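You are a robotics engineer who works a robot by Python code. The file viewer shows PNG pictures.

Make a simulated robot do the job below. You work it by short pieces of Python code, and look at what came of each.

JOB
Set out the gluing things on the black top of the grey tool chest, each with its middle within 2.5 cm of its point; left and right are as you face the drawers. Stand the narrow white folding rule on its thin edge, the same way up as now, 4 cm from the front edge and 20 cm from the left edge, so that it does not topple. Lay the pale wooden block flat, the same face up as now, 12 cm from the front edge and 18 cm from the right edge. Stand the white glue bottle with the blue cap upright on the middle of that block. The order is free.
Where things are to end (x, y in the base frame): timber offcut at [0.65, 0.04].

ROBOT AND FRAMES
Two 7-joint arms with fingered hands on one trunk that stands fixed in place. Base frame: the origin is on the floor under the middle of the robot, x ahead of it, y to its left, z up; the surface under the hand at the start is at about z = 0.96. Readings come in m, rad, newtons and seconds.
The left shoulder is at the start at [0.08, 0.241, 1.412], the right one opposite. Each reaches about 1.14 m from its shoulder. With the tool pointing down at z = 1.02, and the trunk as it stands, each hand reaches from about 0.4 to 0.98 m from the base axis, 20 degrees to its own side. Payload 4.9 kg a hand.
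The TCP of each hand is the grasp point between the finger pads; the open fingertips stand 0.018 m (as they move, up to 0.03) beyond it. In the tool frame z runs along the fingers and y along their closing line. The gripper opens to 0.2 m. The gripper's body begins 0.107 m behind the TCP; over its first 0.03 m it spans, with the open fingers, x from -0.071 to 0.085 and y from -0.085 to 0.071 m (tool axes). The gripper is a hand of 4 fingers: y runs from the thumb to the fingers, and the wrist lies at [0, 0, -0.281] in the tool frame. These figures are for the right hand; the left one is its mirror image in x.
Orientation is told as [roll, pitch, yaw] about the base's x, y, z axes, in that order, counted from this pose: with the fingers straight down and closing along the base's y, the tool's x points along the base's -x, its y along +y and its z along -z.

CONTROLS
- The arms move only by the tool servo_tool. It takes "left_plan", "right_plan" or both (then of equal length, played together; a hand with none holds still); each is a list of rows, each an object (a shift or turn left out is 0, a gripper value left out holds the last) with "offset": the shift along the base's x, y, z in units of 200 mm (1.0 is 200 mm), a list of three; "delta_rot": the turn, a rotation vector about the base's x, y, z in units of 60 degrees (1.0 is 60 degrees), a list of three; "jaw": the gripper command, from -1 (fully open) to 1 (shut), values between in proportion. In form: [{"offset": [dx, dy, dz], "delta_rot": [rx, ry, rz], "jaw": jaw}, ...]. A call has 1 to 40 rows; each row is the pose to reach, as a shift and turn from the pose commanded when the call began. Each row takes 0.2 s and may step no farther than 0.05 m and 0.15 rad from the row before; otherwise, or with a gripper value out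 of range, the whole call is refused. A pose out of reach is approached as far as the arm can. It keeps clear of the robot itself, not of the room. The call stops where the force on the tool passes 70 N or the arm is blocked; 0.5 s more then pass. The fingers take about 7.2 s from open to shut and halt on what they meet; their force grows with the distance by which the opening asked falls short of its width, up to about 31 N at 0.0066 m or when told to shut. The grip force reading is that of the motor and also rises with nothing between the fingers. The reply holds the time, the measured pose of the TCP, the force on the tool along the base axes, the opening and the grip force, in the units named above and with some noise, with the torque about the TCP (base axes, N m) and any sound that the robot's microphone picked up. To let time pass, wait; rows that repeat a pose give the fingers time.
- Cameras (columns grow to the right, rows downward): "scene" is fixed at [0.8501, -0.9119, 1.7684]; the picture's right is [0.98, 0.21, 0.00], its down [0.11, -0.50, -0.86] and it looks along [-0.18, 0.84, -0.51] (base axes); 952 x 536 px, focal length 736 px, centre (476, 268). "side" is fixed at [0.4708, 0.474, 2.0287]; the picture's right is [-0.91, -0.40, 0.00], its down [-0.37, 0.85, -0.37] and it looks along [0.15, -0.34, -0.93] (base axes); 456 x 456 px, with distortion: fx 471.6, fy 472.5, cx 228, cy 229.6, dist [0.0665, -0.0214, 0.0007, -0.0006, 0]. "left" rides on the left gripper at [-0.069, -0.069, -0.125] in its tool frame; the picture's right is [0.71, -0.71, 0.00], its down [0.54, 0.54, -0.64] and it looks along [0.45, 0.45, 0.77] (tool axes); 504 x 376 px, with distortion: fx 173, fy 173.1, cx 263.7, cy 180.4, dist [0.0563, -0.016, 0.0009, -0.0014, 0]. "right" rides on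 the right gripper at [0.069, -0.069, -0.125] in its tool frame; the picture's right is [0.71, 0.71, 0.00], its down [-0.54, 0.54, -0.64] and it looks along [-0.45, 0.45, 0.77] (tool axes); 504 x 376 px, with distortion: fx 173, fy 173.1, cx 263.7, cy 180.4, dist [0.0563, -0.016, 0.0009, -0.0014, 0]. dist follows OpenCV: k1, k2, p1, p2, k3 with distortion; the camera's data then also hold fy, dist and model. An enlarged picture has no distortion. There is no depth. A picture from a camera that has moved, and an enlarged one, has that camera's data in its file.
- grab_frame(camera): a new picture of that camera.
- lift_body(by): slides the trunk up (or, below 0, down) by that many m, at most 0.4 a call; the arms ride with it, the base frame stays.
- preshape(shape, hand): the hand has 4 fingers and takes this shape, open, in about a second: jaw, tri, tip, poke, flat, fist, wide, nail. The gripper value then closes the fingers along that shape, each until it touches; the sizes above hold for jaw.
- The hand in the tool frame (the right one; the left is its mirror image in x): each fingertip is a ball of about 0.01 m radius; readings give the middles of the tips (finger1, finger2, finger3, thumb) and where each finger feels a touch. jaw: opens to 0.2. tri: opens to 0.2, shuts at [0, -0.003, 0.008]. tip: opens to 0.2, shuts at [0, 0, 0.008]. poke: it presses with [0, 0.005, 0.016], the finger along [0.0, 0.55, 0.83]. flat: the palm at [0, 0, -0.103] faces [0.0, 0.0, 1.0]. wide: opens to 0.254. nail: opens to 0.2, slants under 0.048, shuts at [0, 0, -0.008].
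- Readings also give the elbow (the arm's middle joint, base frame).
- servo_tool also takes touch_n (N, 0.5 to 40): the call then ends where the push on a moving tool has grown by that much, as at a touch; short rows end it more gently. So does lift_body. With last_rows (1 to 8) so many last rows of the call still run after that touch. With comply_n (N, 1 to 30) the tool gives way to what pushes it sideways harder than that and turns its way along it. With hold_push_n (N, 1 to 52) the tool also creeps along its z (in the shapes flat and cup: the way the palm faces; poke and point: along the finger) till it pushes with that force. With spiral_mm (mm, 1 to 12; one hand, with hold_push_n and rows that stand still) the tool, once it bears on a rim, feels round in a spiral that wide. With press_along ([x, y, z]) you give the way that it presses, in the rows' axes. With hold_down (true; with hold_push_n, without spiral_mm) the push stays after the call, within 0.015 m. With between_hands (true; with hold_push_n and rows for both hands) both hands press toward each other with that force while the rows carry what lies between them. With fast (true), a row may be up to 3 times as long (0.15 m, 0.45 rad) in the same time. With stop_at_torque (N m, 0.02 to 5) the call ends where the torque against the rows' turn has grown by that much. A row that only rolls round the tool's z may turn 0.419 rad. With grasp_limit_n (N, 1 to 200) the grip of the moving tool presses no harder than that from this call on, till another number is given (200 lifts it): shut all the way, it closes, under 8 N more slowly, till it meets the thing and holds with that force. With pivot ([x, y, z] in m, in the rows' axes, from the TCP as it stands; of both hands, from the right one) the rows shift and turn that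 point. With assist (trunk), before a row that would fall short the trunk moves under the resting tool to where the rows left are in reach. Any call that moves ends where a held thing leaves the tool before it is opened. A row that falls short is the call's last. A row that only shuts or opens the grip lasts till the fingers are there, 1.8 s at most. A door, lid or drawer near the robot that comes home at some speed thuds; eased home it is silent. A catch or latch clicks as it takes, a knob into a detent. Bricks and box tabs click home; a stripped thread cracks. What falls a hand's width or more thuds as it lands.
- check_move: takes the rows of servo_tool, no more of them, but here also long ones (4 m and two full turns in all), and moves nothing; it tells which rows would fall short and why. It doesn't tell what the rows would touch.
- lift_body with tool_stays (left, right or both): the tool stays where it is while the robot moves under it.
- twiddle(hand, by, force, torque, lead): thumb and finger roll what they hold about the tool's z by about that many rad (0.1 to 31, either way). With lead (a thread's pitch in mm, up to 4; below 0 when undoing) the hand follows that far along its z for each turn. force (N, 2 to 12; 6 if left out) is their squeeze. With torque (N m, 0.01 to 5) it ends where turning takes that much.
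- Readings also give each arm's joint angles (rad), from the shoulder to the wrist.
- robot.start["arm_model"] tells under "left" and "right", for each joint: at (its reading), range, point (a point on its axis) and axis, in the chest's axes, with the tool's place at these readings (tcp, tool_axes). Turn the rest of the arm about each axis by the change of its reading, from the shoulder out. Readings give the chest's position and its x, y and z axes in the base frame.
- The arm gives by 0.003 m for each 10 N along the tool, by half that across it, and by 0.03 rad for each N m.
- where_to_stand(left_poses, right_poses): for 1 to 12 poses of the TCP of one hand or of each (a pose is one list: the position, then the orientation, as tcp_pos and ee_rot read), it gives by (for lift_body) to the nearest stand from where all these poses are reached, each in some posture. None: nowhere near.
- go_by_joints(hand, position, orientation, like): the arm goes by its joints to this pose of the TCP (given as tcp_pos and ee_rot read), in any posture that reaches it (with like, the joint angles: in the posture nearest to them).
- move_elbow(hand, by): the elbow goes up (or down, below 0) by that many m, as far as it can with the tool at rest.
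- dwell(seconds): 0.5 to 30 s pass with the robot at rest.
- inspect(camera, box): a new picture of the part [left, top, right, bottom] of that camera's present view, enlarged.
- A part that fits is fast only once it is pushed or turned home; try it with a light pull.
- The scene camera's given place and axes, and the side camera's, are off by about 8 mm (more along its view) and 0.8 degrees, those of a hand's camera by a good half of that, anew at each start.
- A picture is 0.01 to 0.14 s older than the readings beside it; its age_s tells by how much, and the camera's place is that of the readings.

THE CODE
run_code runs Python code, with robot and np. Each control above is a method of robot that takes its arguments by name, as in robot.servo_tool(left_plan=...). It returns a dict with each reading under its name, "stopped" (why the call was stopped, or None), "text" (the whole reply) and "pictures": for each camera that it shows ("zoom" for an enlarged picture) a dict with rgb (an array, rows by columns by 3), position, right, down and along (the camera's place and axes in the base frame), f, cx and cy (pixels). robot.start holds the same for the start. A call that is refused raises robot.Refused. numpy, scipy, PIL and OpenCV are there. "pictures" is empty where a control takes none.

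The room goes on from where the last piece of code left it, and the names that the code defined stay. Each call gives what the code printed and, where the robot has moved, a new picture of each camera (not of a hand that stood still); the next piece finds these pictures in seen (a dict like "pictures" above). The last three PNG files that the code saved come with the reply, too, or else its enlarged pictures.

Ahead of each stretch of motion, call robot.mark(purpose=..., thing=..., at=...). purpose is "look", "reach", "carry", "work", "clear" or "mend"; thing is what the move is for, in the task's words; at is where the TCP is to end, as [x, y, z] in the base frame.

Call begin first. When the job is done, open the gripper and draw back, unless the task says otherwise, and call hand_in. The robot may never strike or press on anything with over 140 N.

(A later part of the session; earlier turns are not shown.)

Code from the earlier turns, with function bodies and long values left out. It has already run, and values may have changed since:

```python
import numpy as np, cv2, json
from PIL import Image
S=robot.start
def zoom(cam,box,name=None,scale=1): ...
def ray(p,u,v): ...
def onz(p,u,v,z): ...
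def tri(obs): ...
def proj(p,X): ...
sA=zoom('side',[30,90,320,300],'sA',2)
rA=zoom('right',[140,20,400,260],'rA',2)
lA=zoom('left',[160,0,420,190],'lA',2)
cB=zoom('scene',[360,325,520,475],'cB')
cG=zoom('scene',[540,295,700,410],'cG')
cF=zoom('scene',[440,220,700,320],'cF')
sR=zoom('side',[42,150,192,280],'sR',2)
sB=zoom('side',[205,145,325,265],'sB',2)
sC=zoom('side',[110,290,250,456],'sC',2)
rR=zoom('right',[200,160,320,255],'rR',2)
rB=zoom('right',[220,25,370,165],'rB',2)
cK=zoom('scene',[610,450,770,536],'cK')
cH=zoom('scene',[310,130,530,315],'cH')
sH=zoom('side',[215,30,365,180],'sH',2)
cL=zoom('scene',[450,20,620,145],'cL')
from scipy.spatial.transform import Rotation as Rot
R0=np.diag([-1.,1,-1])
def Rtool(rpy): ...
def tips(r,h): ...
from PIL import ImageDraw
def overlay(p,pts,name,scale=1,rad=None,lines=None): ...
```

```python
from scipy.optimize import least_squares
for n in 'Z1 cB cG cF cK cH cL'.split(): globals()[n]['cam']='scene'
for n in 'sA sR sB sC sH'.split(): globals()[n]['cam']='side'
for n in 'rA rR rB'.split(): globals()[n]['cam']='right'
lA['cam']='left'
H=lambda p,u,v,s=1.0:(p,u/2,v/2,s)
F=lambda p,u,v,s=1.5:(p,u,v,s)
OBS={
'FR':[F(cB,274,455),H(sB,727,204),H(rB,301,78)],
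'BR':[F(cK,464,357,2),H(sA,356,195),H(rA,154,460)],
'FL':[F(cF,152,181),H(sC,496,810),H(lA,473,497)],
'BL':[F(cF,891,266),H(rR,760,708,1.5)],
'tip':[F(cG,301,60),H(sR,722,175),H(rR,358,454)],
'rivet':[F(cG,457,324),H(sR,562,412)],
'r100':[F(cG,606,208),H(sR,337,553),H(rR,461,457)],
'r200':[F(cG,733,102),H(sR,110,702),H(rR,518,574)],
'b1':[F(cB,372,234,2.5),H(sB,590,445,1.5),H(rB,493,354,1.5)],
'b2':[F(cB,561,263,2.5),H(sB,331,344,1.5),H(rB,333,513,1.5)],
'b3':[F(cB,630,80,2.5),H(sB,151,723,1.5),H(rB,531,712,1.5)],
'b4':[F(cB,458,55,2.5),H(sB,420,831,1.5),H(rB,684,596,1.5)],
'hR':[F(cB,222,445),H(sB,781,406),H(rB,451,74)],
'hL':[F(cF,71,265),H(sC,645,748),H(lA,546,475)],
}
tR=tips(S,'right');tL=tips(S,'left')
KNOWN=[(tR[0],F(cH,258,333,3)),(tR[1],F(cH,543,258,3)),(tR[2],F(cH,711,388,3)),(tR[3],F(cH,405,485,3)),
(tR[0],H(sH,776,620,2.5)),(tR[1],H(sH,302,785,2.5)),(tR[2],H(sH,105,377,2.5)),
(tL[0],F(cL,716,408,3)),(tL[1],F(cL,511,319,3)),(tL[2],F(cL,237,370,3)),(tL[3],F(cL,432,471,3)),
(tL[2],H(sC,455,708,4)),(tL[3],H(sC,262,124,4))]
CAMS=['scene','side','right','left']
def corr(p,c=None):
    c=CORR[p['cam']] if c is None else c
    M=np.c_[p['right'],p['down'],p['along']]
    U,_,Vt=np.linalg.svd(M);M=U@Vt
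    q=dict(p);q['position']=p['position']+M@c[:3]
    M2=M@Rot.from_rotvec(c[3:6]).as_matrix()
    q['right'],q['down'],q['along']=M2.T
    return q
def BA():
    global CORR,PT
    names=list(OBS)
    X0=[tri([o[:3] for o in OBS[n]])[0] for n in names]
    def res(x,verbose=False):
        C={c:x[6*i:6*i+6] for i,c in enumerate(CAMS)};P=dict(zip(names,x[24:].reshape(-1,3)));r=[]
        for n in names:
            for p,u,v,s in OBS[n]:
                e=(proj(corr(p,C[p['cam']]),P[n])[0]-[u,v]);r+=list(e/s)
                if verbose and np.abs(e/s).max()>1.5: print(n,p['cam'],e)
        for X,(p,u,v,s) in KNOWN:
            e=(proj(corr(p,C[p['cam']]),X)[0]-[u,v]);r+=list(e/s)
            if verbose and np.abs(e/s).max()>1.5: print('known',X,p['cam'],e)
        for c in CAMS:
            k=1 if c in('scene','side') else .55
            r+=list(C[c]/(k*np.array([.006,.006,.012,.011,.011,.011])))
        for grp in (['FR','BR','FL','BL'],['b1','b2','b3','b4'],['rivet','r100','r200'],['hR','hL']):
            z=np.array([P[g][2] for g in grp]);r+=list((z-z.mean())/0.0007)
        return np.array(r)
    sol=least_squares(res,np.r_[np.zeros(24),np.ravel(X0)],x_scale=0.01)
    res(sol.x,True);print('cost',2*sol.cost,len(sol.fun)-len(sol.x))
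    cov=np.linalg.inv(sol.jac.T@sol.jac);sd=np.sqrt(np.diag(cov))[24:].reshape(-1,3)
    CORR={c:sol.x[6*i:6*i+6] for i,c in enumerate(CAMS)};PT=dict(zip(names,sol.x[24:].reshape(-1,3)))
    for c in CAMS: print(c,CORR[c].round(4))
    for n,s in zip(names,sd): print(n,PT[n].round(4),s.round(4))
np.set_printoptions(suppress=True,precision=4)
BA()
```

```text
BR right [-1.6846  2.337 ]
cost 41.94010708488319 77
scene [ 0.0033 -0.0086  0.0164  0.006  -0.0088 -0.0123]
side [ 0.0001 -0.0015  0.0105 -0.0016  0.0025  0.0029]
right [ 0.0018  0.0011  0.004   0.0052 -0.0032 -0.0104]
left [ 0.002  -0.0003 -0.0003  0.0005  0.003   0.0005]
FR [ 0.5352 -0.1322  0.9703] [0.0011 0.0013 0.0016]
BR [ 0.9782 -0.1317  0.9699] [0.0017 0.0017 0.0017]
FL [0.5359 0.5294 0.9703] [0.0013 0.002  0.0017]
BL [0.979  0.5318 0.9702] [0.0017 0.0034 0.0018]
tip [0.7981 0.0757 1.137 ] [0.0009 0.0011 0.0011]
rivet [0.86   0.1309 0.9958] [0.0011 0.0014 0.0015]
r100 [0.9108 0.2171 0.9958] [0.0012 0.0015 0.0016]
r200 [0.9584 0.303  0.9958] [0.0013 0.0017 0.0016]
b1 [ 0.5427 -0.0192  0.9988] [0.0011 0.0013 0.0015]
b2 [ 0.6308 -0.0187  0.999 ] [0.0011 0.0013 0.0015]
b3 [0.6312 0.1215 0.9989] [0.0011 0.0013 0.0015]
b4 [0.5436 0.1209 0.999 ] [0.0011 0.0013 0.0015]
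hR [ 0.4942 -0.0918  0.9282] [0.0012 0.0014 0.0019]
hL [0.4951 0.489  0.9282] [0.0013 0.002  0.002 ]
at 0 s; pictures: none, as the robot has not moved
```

```python
C=corr
zt=0.9958
print('rule top corners scene',[onz(C(cG),u,v,zt) for u,v in [(422,332),(459,349),(775,82),(740,67)]])
print('rule top corners side',[onz(C(sR),u/2,v/2,zt) for u,v in [(596,414),(576,382),(46,728),(67,762)]])
# surface height: bottom corner under top corner
def zunder(p,u,v,xy):
    o,d=ray(C(p),u,v);t=(np.array(xy)-o[:2])@d[:2]/(d[:2]@d[:2]);return o+t*d
print('block bottom',zunder(cB,561,328,PT['b2'][:2]),zunder(cB,372,298,PT['b1'][:2]))
print('rule bottom',zunder(cG,453,421,onz(C(cG),459,349,zt)[:2]))
print('outer corners',onz(C(cB),254,466,.97),onz(C(cK),493,388,.97),onz(C(cF),141,174,.97),onz(C(sB),754/2,190/2,.97),onz(C(sC),504/2,840/2,.97))
# wall nail
print('wall nail',tri([(C(sR),15,249),(C(rR),204,350)]))
# wall seam by side & scene rays (vertical line)
def vline(obs):
    A=[];b=[]
    for p,u,v in obs:
        o,d=ray(C(p),u,v);n=np.array([-d[1],d[0]]);n/=np.linalg.norm(n);A.append(n);b.append(n@o[:2])
    return np.linalg.lstsq(np.array(A),np.array(b),rcond=None)[:2]
print('seam',vline([(cK,605,2),(cK,490,520),(sA,155,1),(sA,178,90),(rA,43,251)]))
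print('tin',tri([(C(cF),745,318),(C(rR),754/2,608/2)]))
def ring(c,a,b,yaw,z,n=2.6):
    t=np.linspace(0,2*np.pi,61);x=a*np.sign(np.cos(t))*np.abs(np.cos(t))**(2/n);y=b*np.sign(np.sin(t))*np.abs(np.sin(t))**(2/n)
    cs,sn=np.cos(yaw),np.sin(yaw);return np.c_[c[0]+cs*x-sn*y,c[1]+sn*x+cs*y,z+0*t]
bc=PT['tip'][:2];by=np.radians(43)
L=[ring(bc,.035,.021,by,z) for z in(.966,1.04,1.06)]+[ring(bc,.0145,.0145,0,z,2) for z in(1.093,1.111)]
overlay(C(cG),[],'o1',2,lines=L);overlay(C(sR),[],'o2',2,lines=L);overlay(C(rR),[],'o3',2,lines=L)
```

```text
rule top corners scene [array([0.8479, 0.1233, 0.9958]), array([0.8616, 0.1164, 0.9958]), array([0.9746, 0.3212, 0.9958]), array([0.9608, 0.3292, 0.9958])]
rule top corners side [array([0.8477, 0.1264, 0.9958]), array([0.8612, 0.1174, 0.9958]), array([0.9752, 0.3214, 0.9958]), array([0.9611, 0.3296, 0.9958])]
block bottom [ 0.631  -0.0186  0.9615] [ 0.5422 -0.0193  0.9616]
rule bottom [0.8628 0.1164 0.9629]
outer corners [ 0.529 -0.14   0.97 ] [ 0.9849 -0.1394  0.97  ] [0.5275 0.5379 0.97  ] [ 0.5287 -0.1412  0.97  ] [0.5286 0.537  0.97  ]
wall nail (array([0.9884, 0.261 , 1.0708]), [np.float64(0.00024971209208311666), np.float64(0.00024971209208315303)])
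seam (array([ 0.988 , -0.1529]), array([0.]))
tin (array([0.8966, 0.4193, 0.9898]), [np.float64(1.6802773760209774e-05), np.float64(1.680277376044832e-05)])
at 0 s; pictures: o1.png, o2.png, o3.png
```

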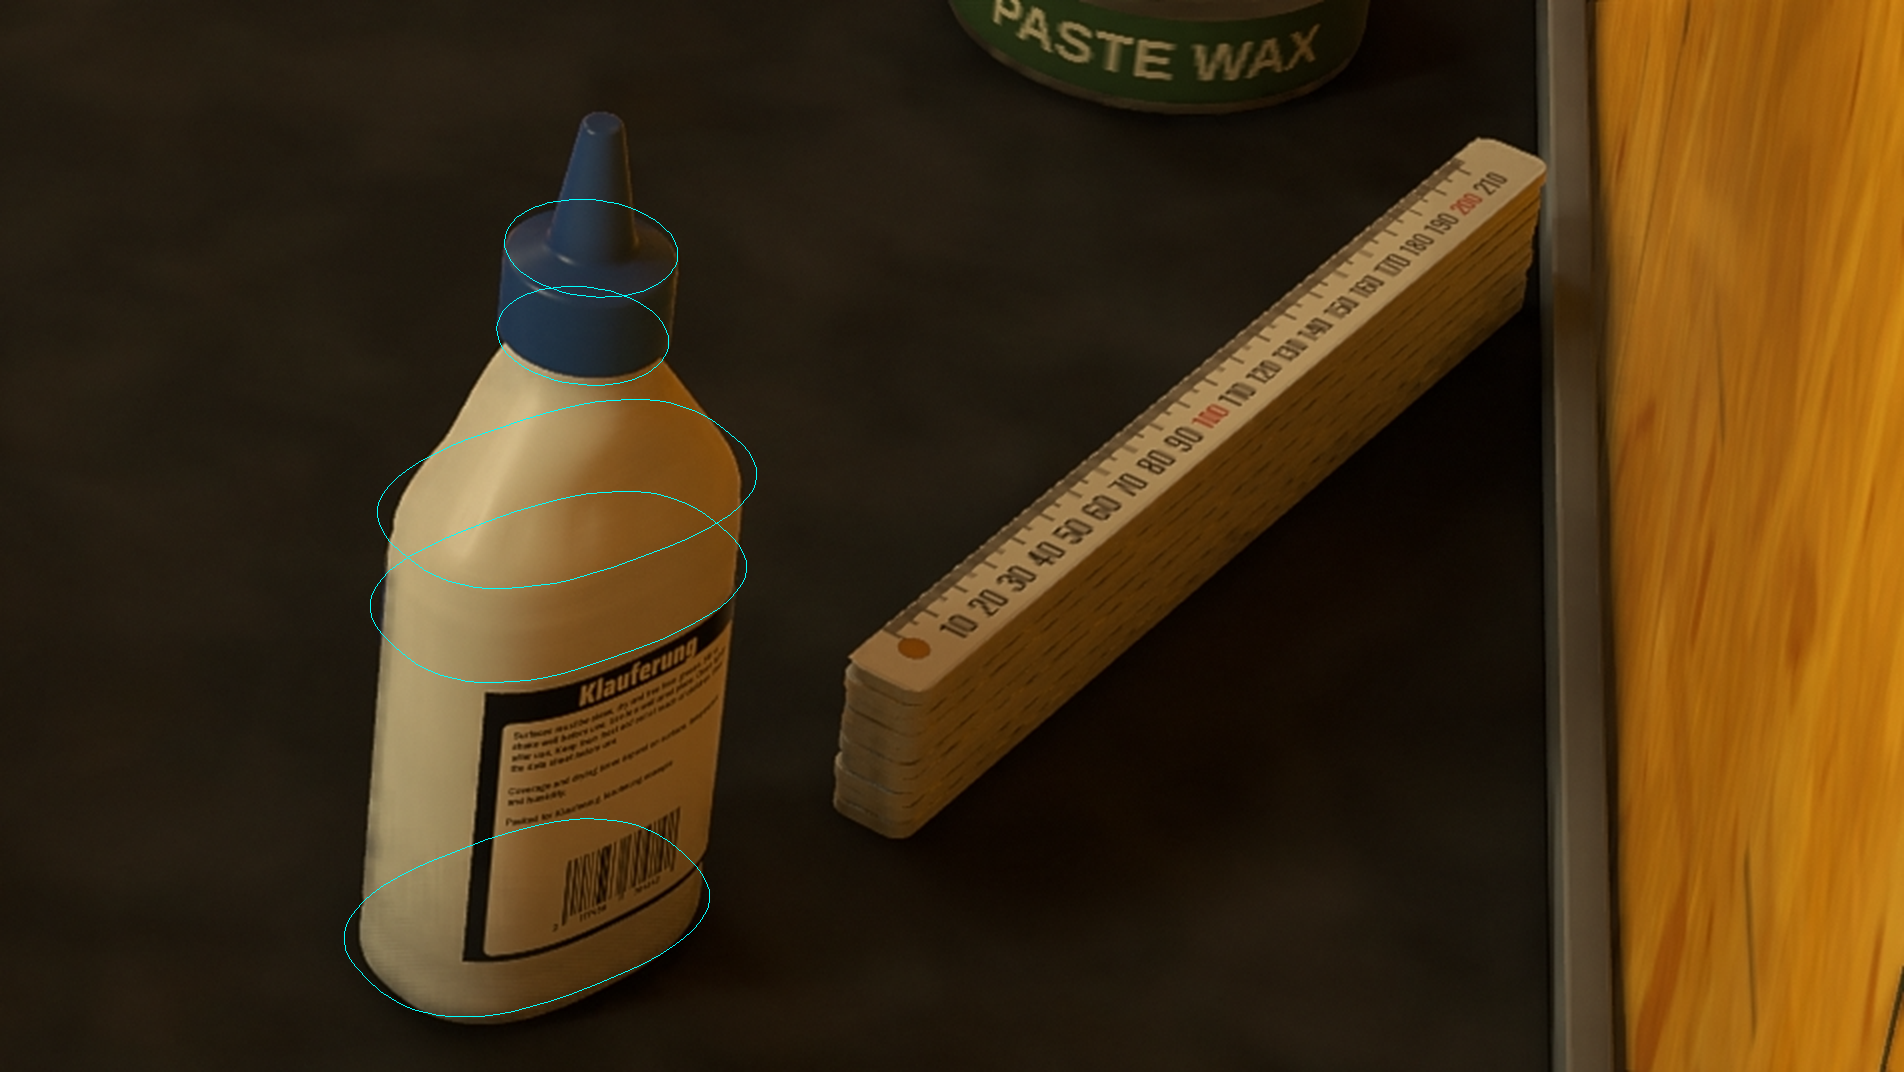

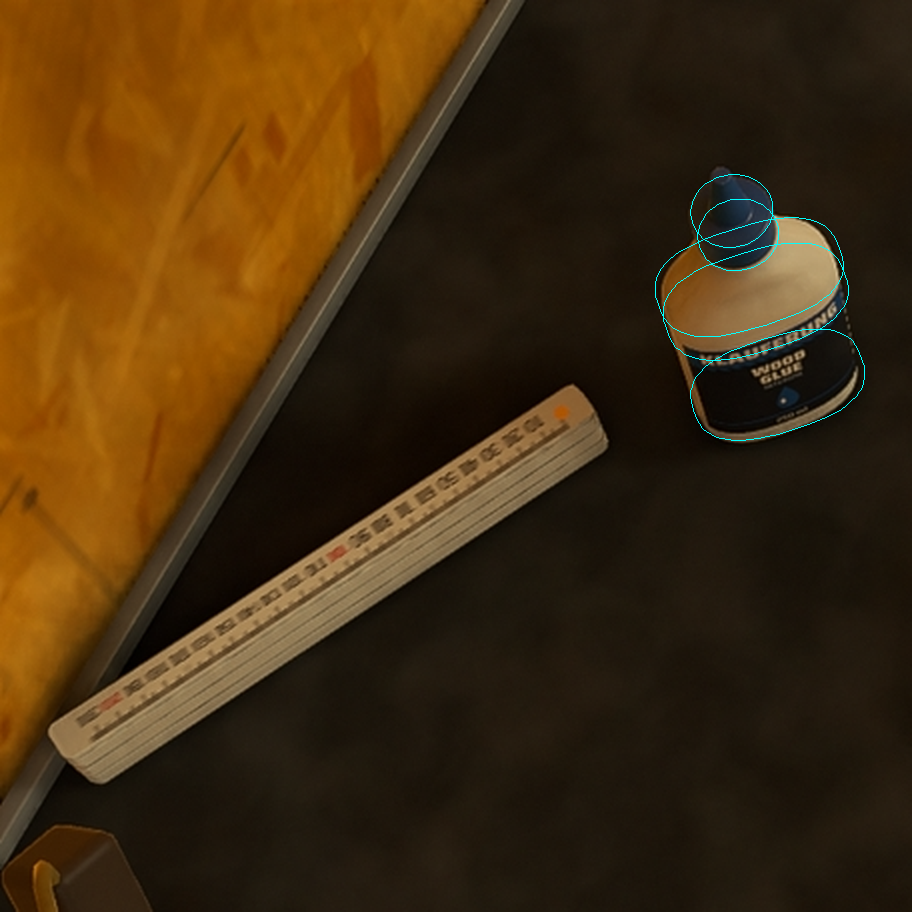

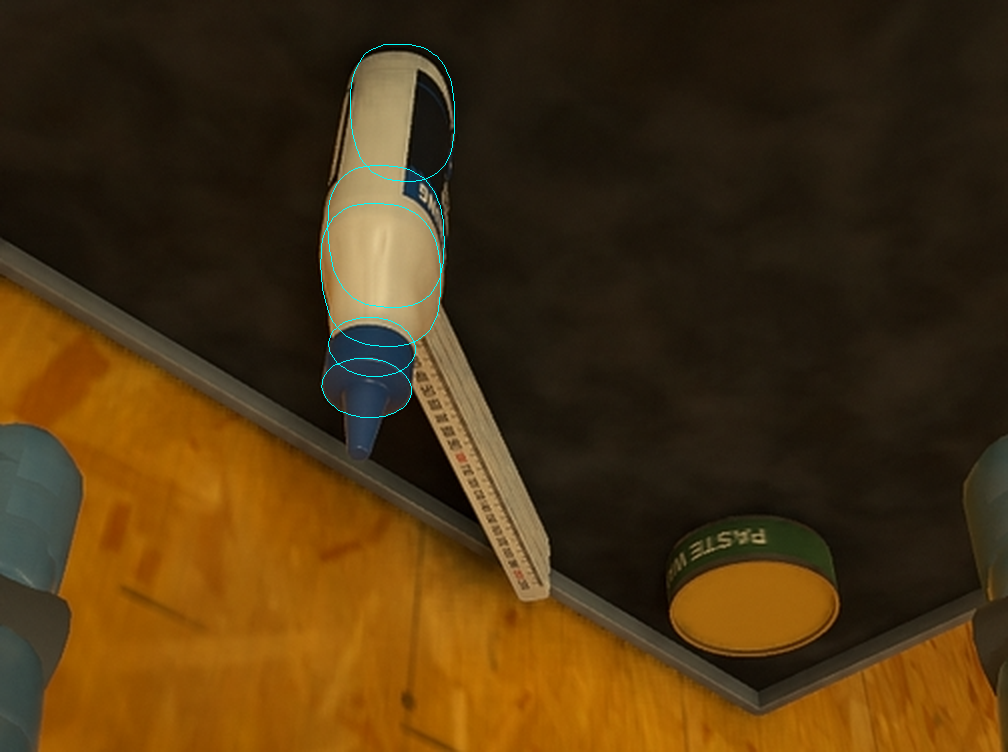

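```python
from scipy.interpolate import PchipInterpolator
CMD={h:[np.array(S[h+'_tcp_pos']),Rot.identity()] for h in('left','right')}
def Rz(d): return Rot.from_euler('z',d,degrees=True)
def J(gap): return float(np.clip(1-gap/0.1,-1,1))
def plan(h,wps,jaw=None,step=0.04,astep=0.12,nmin=3,hold=0):
    p0,r0=CMD[h]
    Q=np.array([np.zeros(6)]+[np.r_[np.array(p)-p0,(r*r0.inv()).as_rotvec()] for p,r in wps])
    cost=lambda D:np.maximum(np.linalg.norm(D[:,:3],axis=1)/step,np.linalg.norm(D[:,3:],axis=1)/astep)
    s=np.r_[0,np.cumsum(np.maximum(cost(np.diff(Q,axis=0)),1e-6))]
    D=PchipInterpolator(s,Q)(np.linspace(0,s[-1],600))
    a=np.r_[0,np.cumsum(cost(np.diff(D,axis=0))+1e-12)]
    for n in range(nmin,200):
        t=(np.arange(n)+.5);ramp=min(3.,n/2)
        v=np.sin(np.clip(np.minimum(t,n-t)/ramp,0,1)*np.pi/2)
        v=v/v.sum()*a[-1]
        if v.max()<=1: break
    u=np.cumsum(v);rows=[]
    for x in u:
        q=np.array([np.interp(x,a,D[:,i]) for i in range(6)])
        row={'offset':[float(z) for z in q[:3]/0.2],'delta_rot':[float(z) for z in q[3:]/np.radians(60)]}
        if jaw is not None: row['jaw']=jaw
        rows.append(row)
    return rows+[rows[-1]]*hold
def show(r,h):
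    print('t',r.get('time'),'stopped',r['stopped'])
    for l in r['text'].split('\n'):
        if not l.startswith(('left' if h=='right' else 'right','chest axes','time','trunk travel')): print('  ',l)
def go(h,wps,jaw=None,step=0.04,astep=0.12,nmin=3,hold=0,quiet=False,**kw):
    global LAST
    rows=plan(h,wps,jaw,step,astep,nmin,hold)
    r=robot.servo_tool(**{h+'_plan':rows},**kw);LAST=r
    if r['stopped'] : CMD[h]=[np.array(r[h+'_tcp_pos']),Rot.from_euler('xyz',r[h+'_ee_rot'])]
    else: CMD[h]=[np.array(wps[-1][0],float),wps[-1][1]]
    if not quiet: print(len(rows),'rows');show(r,h)
    return r
def grip(h,jaw,n=1,**kw):
    global LAST
    r=robot.servo_tool(**{h+'_plan':[{'jaw':jaw}]*n},**kw);LAST=r;show(r,h);return r
def chk(h,wps):
    p0,r0=CMD[h]
    rows=[{'offset':list(map(float,(np.array(p)-p0)/.2)),'delta_rot':list(map(float,(r*r0.inv()).as_rotvec()/np.radians(60)))} for p,r in wps]
    print(robot.check_move(**{h+'_plan':rows})['text'])
for yb in (43,-47):
    chk('right',[([.587,.051,1.05],Rz(0)),([.587,.051,1.0],Rz(0)),([.62,.045,1.03],Rz(0)),([.65,.04,1.0],Rz(0)),([.65,.04,1.18],Rz(yb/2)),([.798,.076,1.18],Rz(yb)),([.798,.076,1.055],Rz(yb)),([.798,.076,1.12],Rz(yb)),([.65,.04,1.095],Rz(yb)),([.65,.04,1.24],Rz(yb)),([.58,-.2,1.28],Rz(0))])
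```

```text
every row is in reach
right fingertips at the last pose, as now bent (base frame): [[0.47, -0.201, 1.273], [0.579, -0.092, 1.273], [0.688, -0.201, 1.273], [0.578, -0.311, 1.273]]
every row is in reach
right fingertips at the last pose, as now bent (base frame): [[0.47, -0.201, 1.273], [0.579, -0.092, 1.273], [0.688, -0.201, 1.273], [0.578, -0.311, 1.273]]
at 0 s; pictures: scene, side
```

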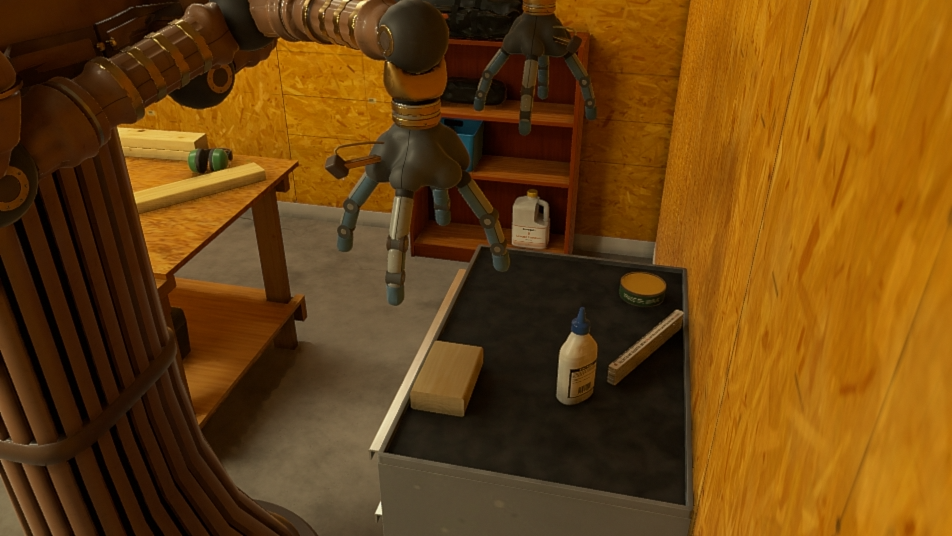

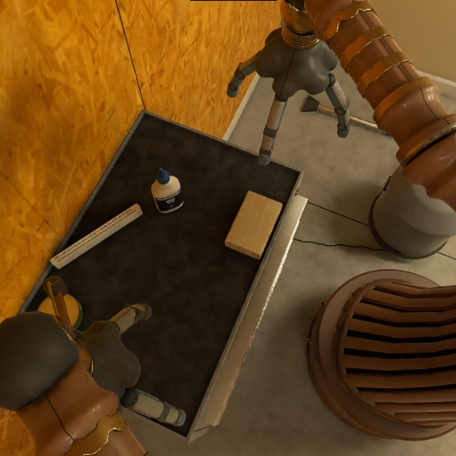

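```python
robot.mark(purpose='reach',thing='pale wooden block',at=[0.587,0.051,1.0])
r=go('right',[([.587,.045,1.13],Rz(0)),([.587,.051,1.04],Rz(0))],jaw=J(0.165))
print(tips(r,'right'))
```

```text
10 rows
t 4.1 stopped None
   right_tcp_pos: [0.5869, 0.0483, 1.0396]
   right_ee_rot: [-0.001, 0.001, -0.002]
   right_ft_force: [0.0, 0.3, 0.2]
   right_torque: [-0.04, 0.0, -0.01]
   right_finger_gap: 0.1617
   right_grasp_force: 0.1
   right_shape: jaw
   right_fingertips: [[0.0919, 0.0002, 0.0081], [0.0, 0.0922, 0.0086], [-0.0916, -0.0003, 0.0082], [0.0002, -0.0924, 0.0079]]
   right_joint angles: [-1.407, 1.276, 1.524, 1.848, 1.847, 1.691, 1.155]
   right_elbow: [0.1891, 0.1755, 1.2829]
   right joints allow a turn about the tool's z of: [0.349, -4.189]
   chest position: [0.0047, 0.0047, 1.412]
[[ 0.495   0.0487  1.0316]
 [ 0.5871  0.1405  1.0309]
 [ 0.6785  0.0478  1.0313]
 [ 0.5865 -0.0441  1.0318]]
at 4 s; pictures: scene, right, side
```

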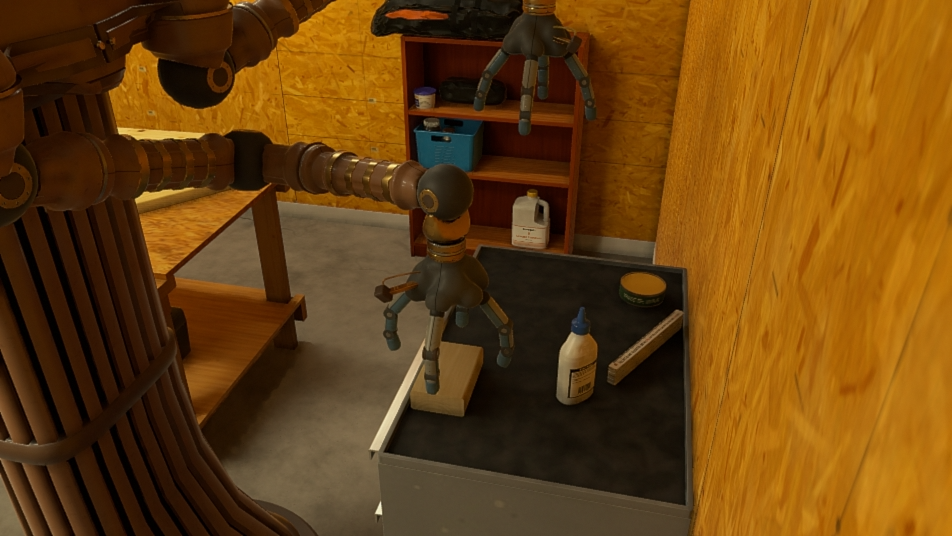

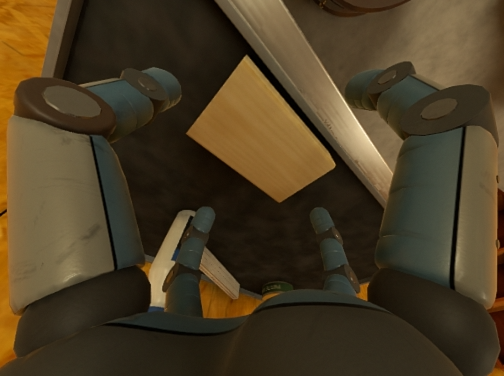

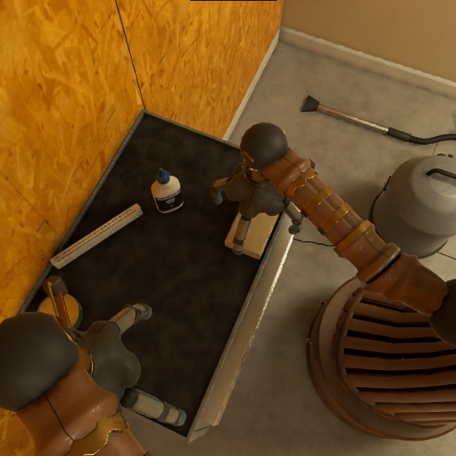

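```python
r2=zoom('right',[150,40,370,230]);r2['cam']='right'
c2=zoom('scene',[370,290,530,430]);c2['cam']='scene'
BL=[[PT[k] for k in('b1','b2','b3','b4','b1')],[PT[k] for k in('FR','FL')]]
overlay(C(r2),tips(r,'right'),'o1',2,0.01,BL);overlay(C(c2),tips(r,'right'),'o2',1,0.01,BL)
print(r2['position'],seen['right']['position'])
chk('right',[([.587,.051,1.04],Rz(0))])
chk('right',[([.587,.051,.994],Rz(0))])
```

```text
right [150, 40, 370, 230] 2.02 times; it has an f, cx and cy of its own {'position': array([ 0.5192, -0.0195,  1.1666]), 'right': array([-0.7061,  0.7081, -0.0004]), 'down': array([0.5436, 0.5423, 0.6406]), 'along': array([ 0.4539,  0.4521, -0.7678]), 'f': np.float64(350.2), 'cx': np.float64(258.4), 'cy': np.float64(276.5), 'age_s': np.float64(0.032), 'rgb': ''} (376, 504, 3)
scene [370, 290, 530, 430] 3.83 times; it has an f, cx and cy of its own {'position': array([ 0.8501, -0.9119,  1.7684]), 'right': array([0.9771, 0.213 , 0.    ]), 'down': array([ 0.1088, -0.4991, -0.8597]), 'along': array([-0.1831,  0.84  , -0.5108]), 'f': np.float64(2819.1), 'cx': np.float64(575.5), 'cy': np.float64(-84.2), 'age_s': np.float64(0.103), 'rgb': ''} (536, 952, 3)
[ 0.5192 -0.0195  1.1666] [ 0.5192 -0.0195  1.1666]
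every row is in reach
right fingertips at the last pose, as now bent (base frame): [[0.494, 0.05, 1.033], [0.586, 0.142, 1.033], [0.678, 0.05, 1.033], [0.585, -0.042, 1.033]]
every row is in reach
right fingertips at the last pose, as now bent (base frame): [[0.494, 0.05, 0.987], [0.586, 0.142, 0.987], [0.678, 0.05, 0.987], [0.585, -0.042, 0.987]]
at 4 s; pictures: scene, side, o1.png, o2.png
```

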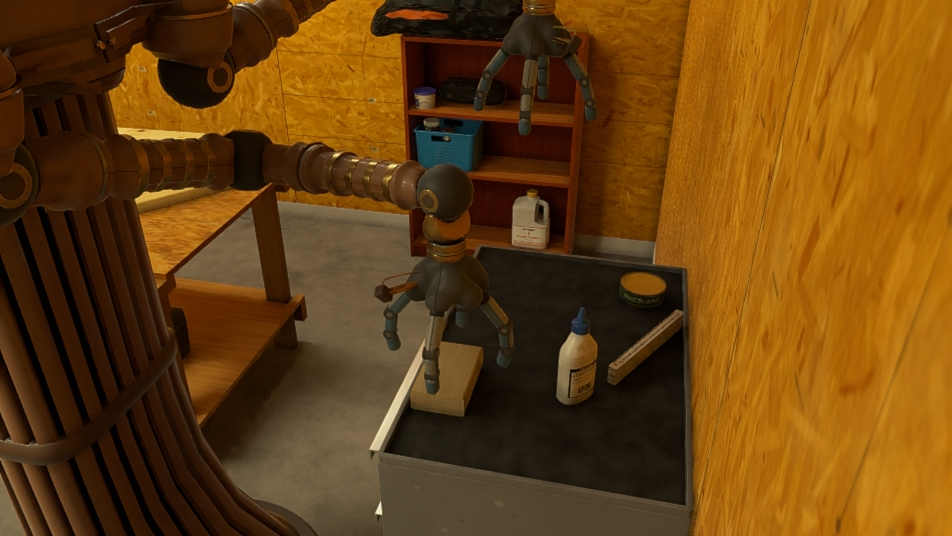

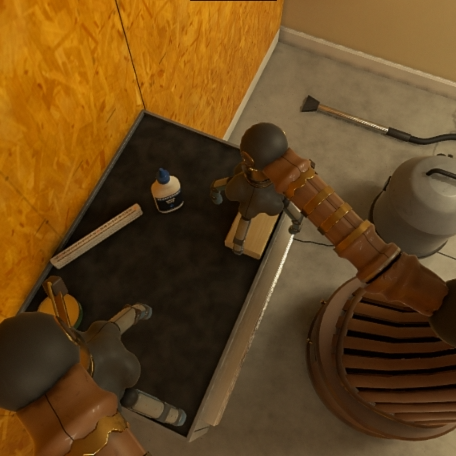

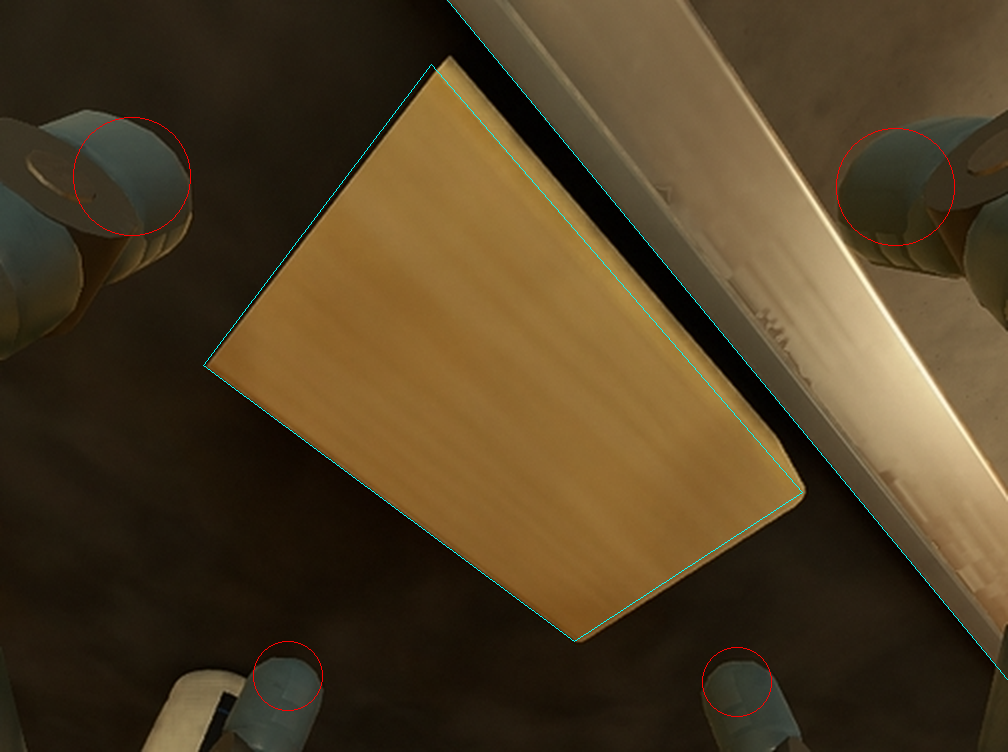

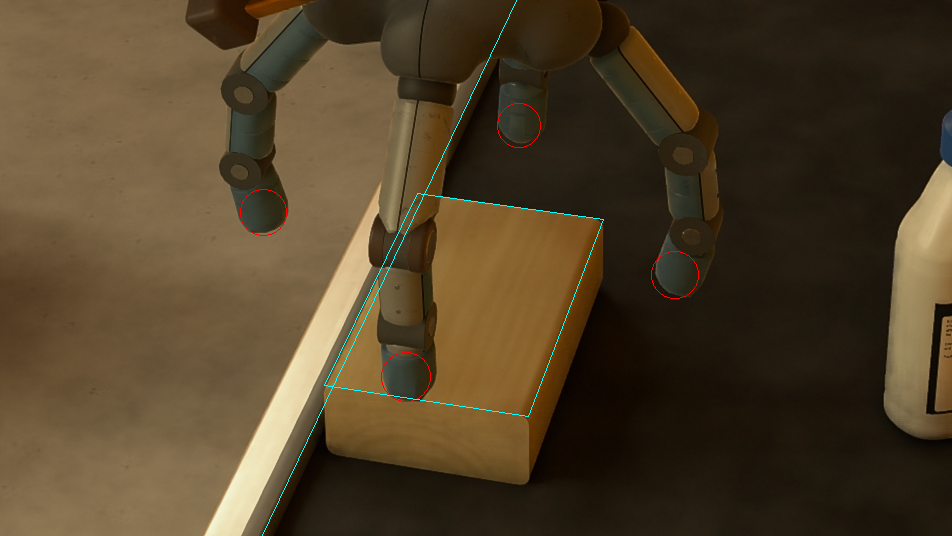

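```python
robot.mark(purpose='reach',thing='pale wooden block',at=[0.587,0.052,0.993])
r=go('right',[([.587,.0525,.993],Rz(0))],step=0.02)
if not r['stopped'] and abs(r['right_tcp_pos'][2]-.993)<.003:
    r=grip('right',J(0.07),2,grasp_limit_n=20)
    print(tips(r,'right'))
```

```text
4 rows
t 5.3 stopped None
   right_tcp_pos: [0.5862, 0.0517, 0.9929]
   right_ee_rot: [-0.001, 0.001, -0.002]
   right_ft_force: [-0.7, -0.4, 0.6]
   right_torque: [0.02, -0.01, 0.0]
   right_finger_gap: 0.1617
   right_grasp_force: 0.0
   right_shape: jaw
   right_fingertips: [[0.0919, 0.0002, 0.0081], [0.0, 0.0922, 0.0086], [-0.0916, -0.0003, 0.0082], [0.0002, -0.0924, 0.0079]]
   right_joint angles: [-1.417, 1.234, 1.59, 1.82, 1.904, 1.634, 1.176]
   right_elbow: [0.1843, 0.1705, 1.2618]
   right joints allow a turn about the tool's z of: [1.745, -4.363]
   chest position: [0.0047, 0.0046, 1.412]
t 7.5 stopped None
   right_tcp_pos: [0.5862, 0.0515, 0.9928]
   right_ee_rot: [-0.001, 0.001, -0.002]
   right_ft_force: [0.5, -0.5, -0.3]
   right_mean force: [0.17, -0.11, -0.02]
   right_torque: [0.04, 0.0, 0.01]
   right_finger_gap: 0.1175
   right_grasp_force: 19.6
   right_shape: jaw
   right_fingertips: [[0.0505, -0.0003, 0.0084], [0.0006, 0.0759, 0.0076], [-0.0515, -0.0002, 0.0077], [-0.0001, -0.077, 0.0089]]
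   right_touch: [[0.0443, 0.0007, 0.0088], [-0.0004, 0.0688, 0.0085], [-0.0448, 0.0001, 0.0076], [0.0001, -0.0709, 0.008]]
   right_joint angles: [-1.419, 1.234, 1.59, 1.822, 1.906, 1.632, 1.175]
   right_elbow: [0.1843, 0.1705, 1.2618]
   right joints allow a turn about the tool's z of: [1.745, -4.363]
   chest position: [0.0048, 0.0046, 1.412]
[[ 0.5357  0.0513  0.9845]
 [ 0.5857  0.1274  0.9851]
 [ 0.6377  0.0512  0.985 ]
 [ 0.5861 -0.0255  0.984 ]]
at 8 s; pictures: scene, right, side
```

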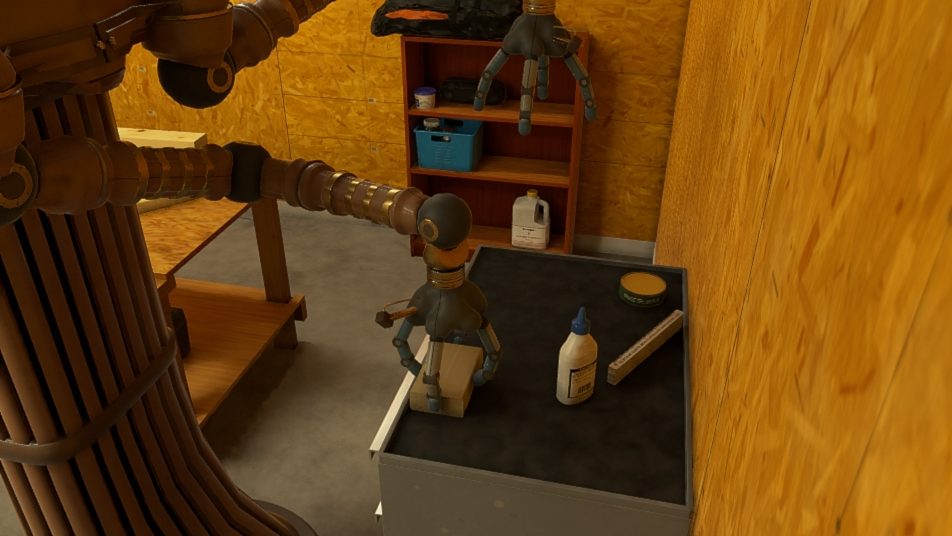

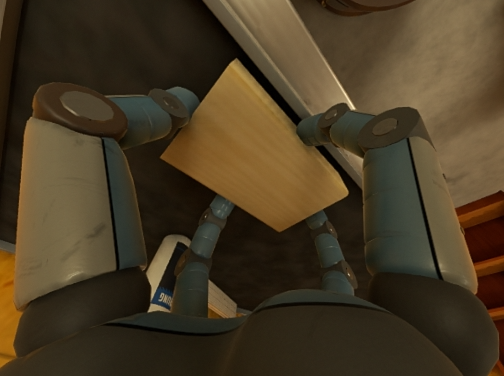

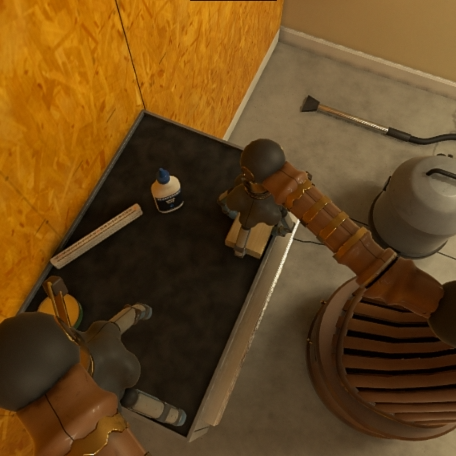

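```python
c3=zoom('scene',[370,300,530,430],'c3');c3['cam']='scene'
def ony(p,u,v,y):
    o,d=ray(C(p),u,v);return o+d*(y-o[1])/d[1]
T0=np.array(S['right_tcp_pos']);T2=np.array([0.5869, 0.0483, 1.0396])
for u,v in[(671,266),(701,347),(274,222),(255,296)]: print('open',ony(cH,u,v,T0[1]-.013)-T0)
print('base',ony(cH,603,141,T0[1])-T0)
for u,v in[(683,155),(691,236),(244,95),(240,172)]: print('165',ony(c2,u,v,T2[1]-.013)-T2)
print('base',ony(c2,600,40,T2[1])-T2)
```

```text
scene [370, 300, 530, 430] 4.12 times; it has an f, cx and cy of its own {'position': array([ 0.8501, -0.9119,  1.7684]), 'right': array([0.9771, 0.213 , 0.    ]), 'down': array([ 0.1088, -0.4991, -0.8597]), 'along': array([-0.1831,  0.84  , -0.5108]), 'f': np.float64(3035.9), 'cx': np.float64(583.2), 'cy': np.float64(-131.9), 'age_s': np.float64(0.1), 'rgb': ''} (536, 952, 3)
open [ 0.0923 -0.013   0.0587]
open [ 0.1065 -0.013   0.02  ]
open [-0.0924 -0.013   0.0588]
open [-0.1051 -0.013   0.0193]
base [0.0585 0.     0.1089]
165 [ 0.0958 -0.013   0.0629]
165 [ 0.1002 -0.013   0.0227]
165 [-0.0923 -0.013   0.0625]
165 [-0.0964 -0.013   0.0222]
base [0.0577 0.     0.1047]
at 8 s; pictures: c3.png
```

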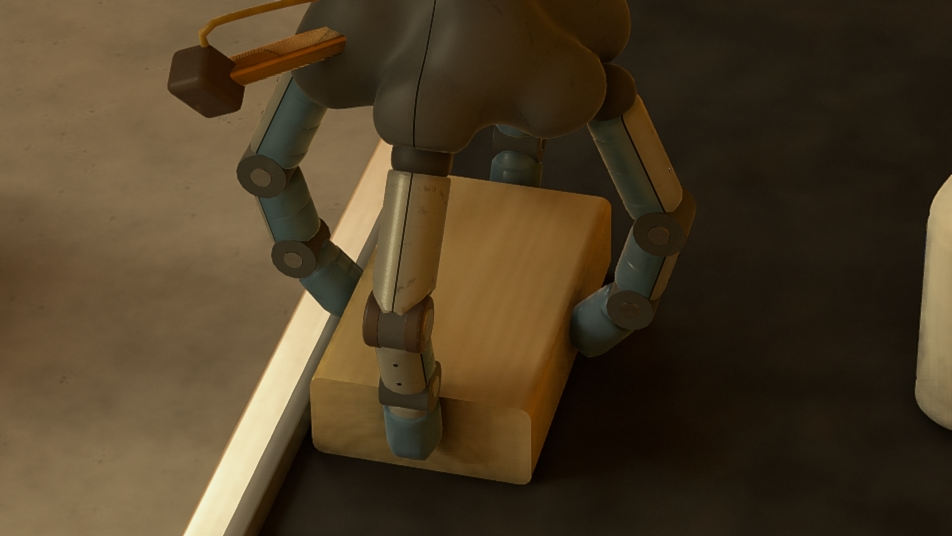

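```python
robot.mark(purpose='carry',thing='pale wooden block',at=[0.649,0.040,0.993])
r=go('right',[([.594,.0515,1.012],Rz(0)),([.62,.046,1.02],Rz(0)),([.645,.0415,1.011],Rz(0)),([.649,.041,.998],Rz(0))],step=0.02)
if not r['stopped']:
    r=go('right',[([.649,.041,.9922],Rz(0))],step=0.003,touch_n=4)
```

```text
7 rows
t 9.2 stopped None
   right_tcp_pos: [0.6473, 0.0406, 0.9978]
   right_ee_rot: [-0.004, 0.003, 0.001]
   right_ft_force: [0.8, 0.4, -2.4]
   right_torque: [0.0, -0.02, -0.02]
   right_finger_gap: 0.1175
   right_grasp_force: 19.6
   right_shape: jaw
   right_fingertips: [[0.0505, -0.0003, 0.0084], [0.0006, 0.0759, 0.0076], [-0.0515, -0.0002, 0.0077], [-0.0001, -0.077, 0.0089]]
   right_touch: [[0.0445, 0.0, 0.0082], [0.0, 0.0696, 0.0081], [-0.0447, -0.0003, 0.008], [0.0001, -0.07, 0.0082]]
   right_joint angles: [-1.271, 1.253, 1.546, 1.665, 1.885, 1.623, 1.189]
   right_elbow: [0.2457, 0.1525, 1.2735]
   right joints allow a turn about the tool's z of: [1.745, -4.363]
   chest position: [0.0066, 0.0042, 1.4121]
3 rows
t 10.3 stopped None
   right_tcp_pos: [0.6465, 0.0402, 0.9933]
   right_ee_rot: [-0.002, 0.001, 0.001]
   right_ft_force: [-0.4, 0.4, -0.1]
   right_torque: [0.01, 0.0, -0.02]
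   right_finger_gap: 0.1174
   right_grasp_force: 20.5
   right_shape: jaw
   right_fingertips: [[0.0505, -0.0003, 0.0084], [0.0006, 0.0759, 0.0076], [-0.0515, -0.0002, 0.0077], [-0.0001, -0.077, 0.0089]]
   right_touch: [[0.0438, 0.0003, 0.0085], [-0.0001, 0.0695, 0.007], [-0.045, 0.0, 0.0083], [-0.0001, -0.0701, 0.0082]]
   right_joint angles: [-1.272, 1.25, 1.553, 1.662, 1.892, 1.614, 1.192]
   right_elbow: [0.2457, 0.1523, 1.2671]
   right joints allow a turn about the tool's z of: [1.745, -4.363]
   chest position: [0.0063, 0.0041, 1.4121]
at 10 s; pictures: scene, right, side
```

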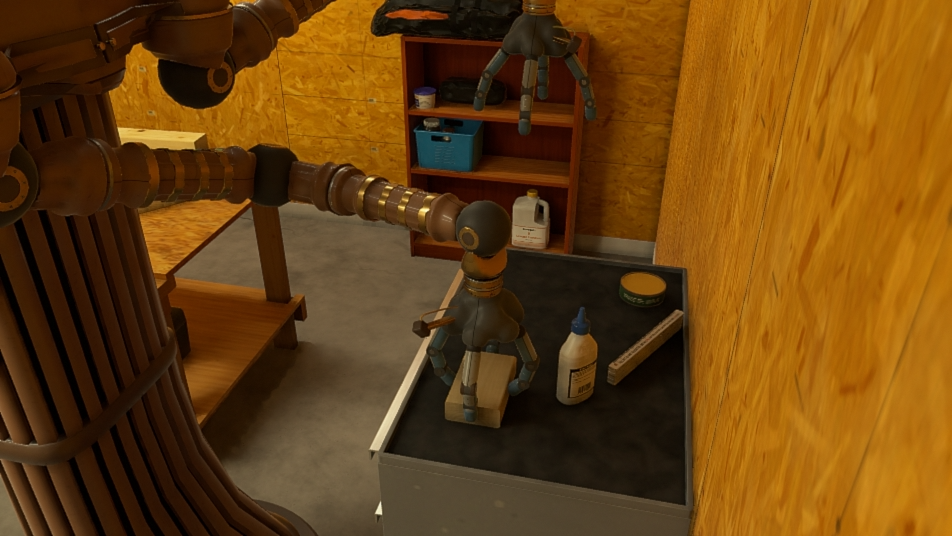

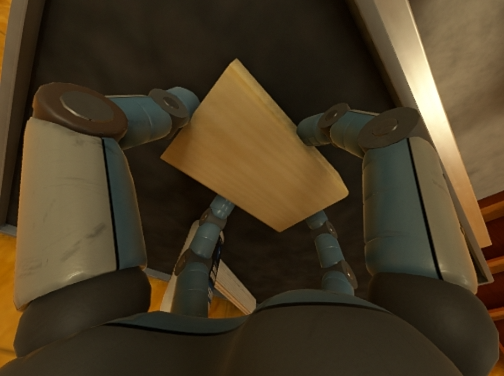

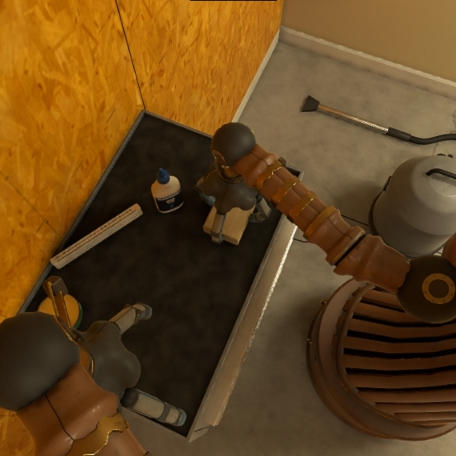

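```python
def go2(h,wps,jawf,step=0.04,astep=0.12,**kw):
    global LAST
    rows=plan(h,wps,None,step,astep)
    for i,row in enumerate(rows): row['jaw']=jawf(i,CMD[h][0]+0.2*np.array(row['offset']))
    r=robot.servo_tool(**{h+'_plan':rows},**kw);LAST=r
    if r['stopped'] : CMD[h]=[np.array(r[h+'_tcp_pos']),Rot.from_euler('xyz',r[h+'_ee_rot'])]
    else: CMD[h]=[np.array(wps[-1][0],float),wps[-1][1]]
    print(len(rows),'rows');show(r,h);return r
robot.mark(purpose='clear',thing='pale wooden block',at=[0.647,0.040,0.993])
r=grip('right',J(0.158),1)
ft=np.array(r['right_fingertips'])
if ft[1,1]>0.083 and ft[3,1]<-0.083 and ft[0,0]>0.06:
    robot.mark(purpose='reach',thing='white glue bottle',at=[0.798,0.076,1.052])
    r=go2('right',[([.649,.041,1.04],Rz(0)),([.662,.044,1.13],Rz(18)),([.73,.06,1.18],Rz(36)),([.796,.076,1.16],Rz(43)),([.799,.0765,1.11],Rz(43))],lambda i,p:J(0.158) if p[2]<1.04 else J(0.10))
```

```text
t 12.0 stopped None
   right_tcp_pos: [0.6483, 0.0392, 0.9916]
   right_ee_rot: [-0.002, 0.001, 0.001]
   right_ft_force: [0.3, -0.5, -0.7]
   right_mean force: [-0.34, -0.06, 0.3]
   right_torque: [0.0, -0.01, -0.04]
   right_finger_gap: 0.1604
   right_grasp_force: 0.0
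   right_shape: jaw
   right_fingertips: [[0.0884, 0.0004, 0.0079], [0.0, 0.0904, 0.0078], [-0.0885, 0.001, 0.008], [-0.0001, -0.0901, 0.0076]]
   right_joint angles: [-1.271, 1.248, 1.555, 1.66, 1.892, 1.613, 1.192]
   right_elbow: [0.2457, 0.1523, 1.2671]
   right joints allow a turn about the tool's z of: [1.745, -4.363]
   chest position: [0.0064, 0.0041, 1.4121]
12 rows
t 14.9 stopped None
   right_tcp_pos: [0.7988, 0.0756, 1.1101]
   right_ee_rot: [0.002, 0.002, 0.749]
   right_ft_force: [-0.1, -1.2, -0.6]
   right_torque: [-0.03, 0.0, -0.01]
   right_finger_gap: 0.0999
   right_grasp_force: 0.0
   right_shape: jaw
   right_fingertips: [[0.0583, 0.0004, 0.0076], [0.0003, 0.0593, 0.0079], [-0.0592, 0.0002, 0.0081], [0.0001, -0.0592, 0.0079]]
   right_joint angles: [-0.934, 1.492, 1.48, 1.093, 1.686, 1.613, 0.668]
   right_elbow: [0.3778, 0.0944, 1.382]
   right joints allow a turn about the tool's z of: [2.269, -3.665]
   chest position: [0.0062, 0.0045, 1.4124]
at 15 s; pictures: scene, right, side
```

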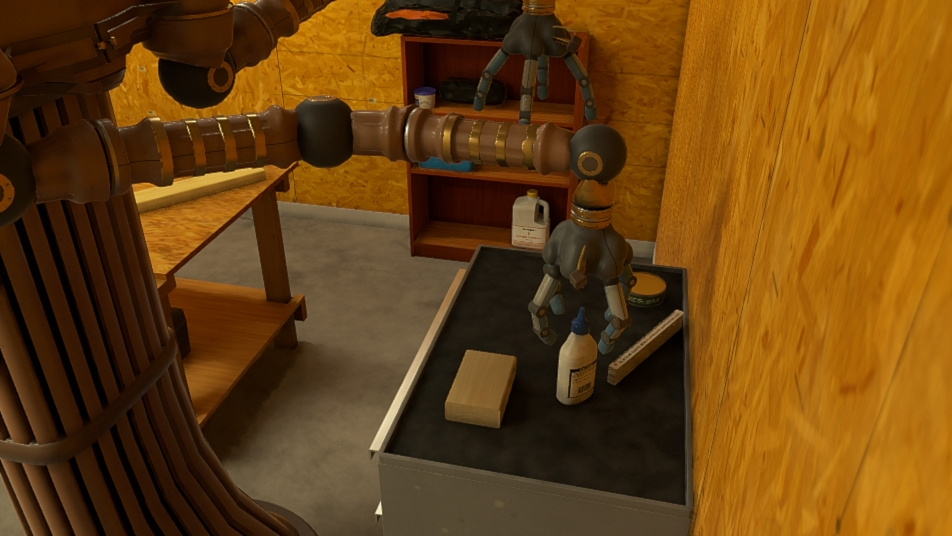

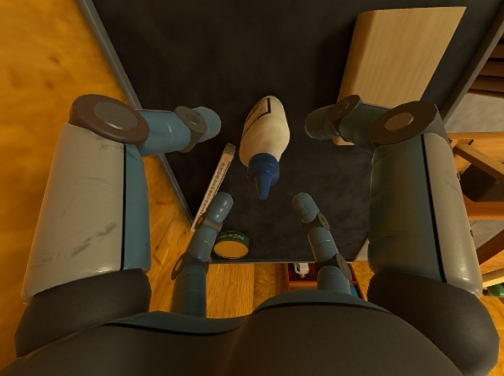

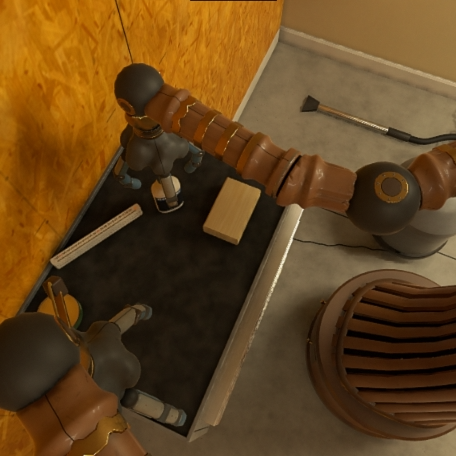

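```python
def Z(cam,box,name=None,scale=1):
    p=robot.inspect(camera=cam,box=box)['pictures']['zoom'];p['cam']=cam
    if name:
        im=Image.fromarray(p['rgb']);im.resize((im.width*scale,im.height*scale),Image.LANCZOS).save(name+'.png')
    return p
r4=Z('right',[170,85,350,240]);c4=Z('scene',[435,290,700,440]);s4=Z('side',[180,165,280,255])
L=[ring(bc,.032,.021,by,z) for z in(.966,1.044)]+[ring(bc,.0145,.0145,0,z,2) for z in(1.094,1.110)]
rc=np.array([[0.8478,0.1245,zt],[.8614,.117,zt],[.975,.3213,zt],[.961,.3294,zt],[0.8478,0.1245,zt]])
d=np.array([.0603,-.0113,0]);BL2=[[PT[k]+d for k in('b1','b2','b3','b4','b1')]]
overlay(C(r4),[PT['tip']],'o1',2,None,L+[rc]);overlay(C(c4),tips(r,'right'),'o2',1,.01,BL2);overlay(C(s4),[],'o3',2,None,BL2)
print(np.mean(BL2[0][:4],0))
```

```text
[0.6473 0.0398 0.9989]
at 15 s; pictures: o1.png, o2.png, o3.png
```

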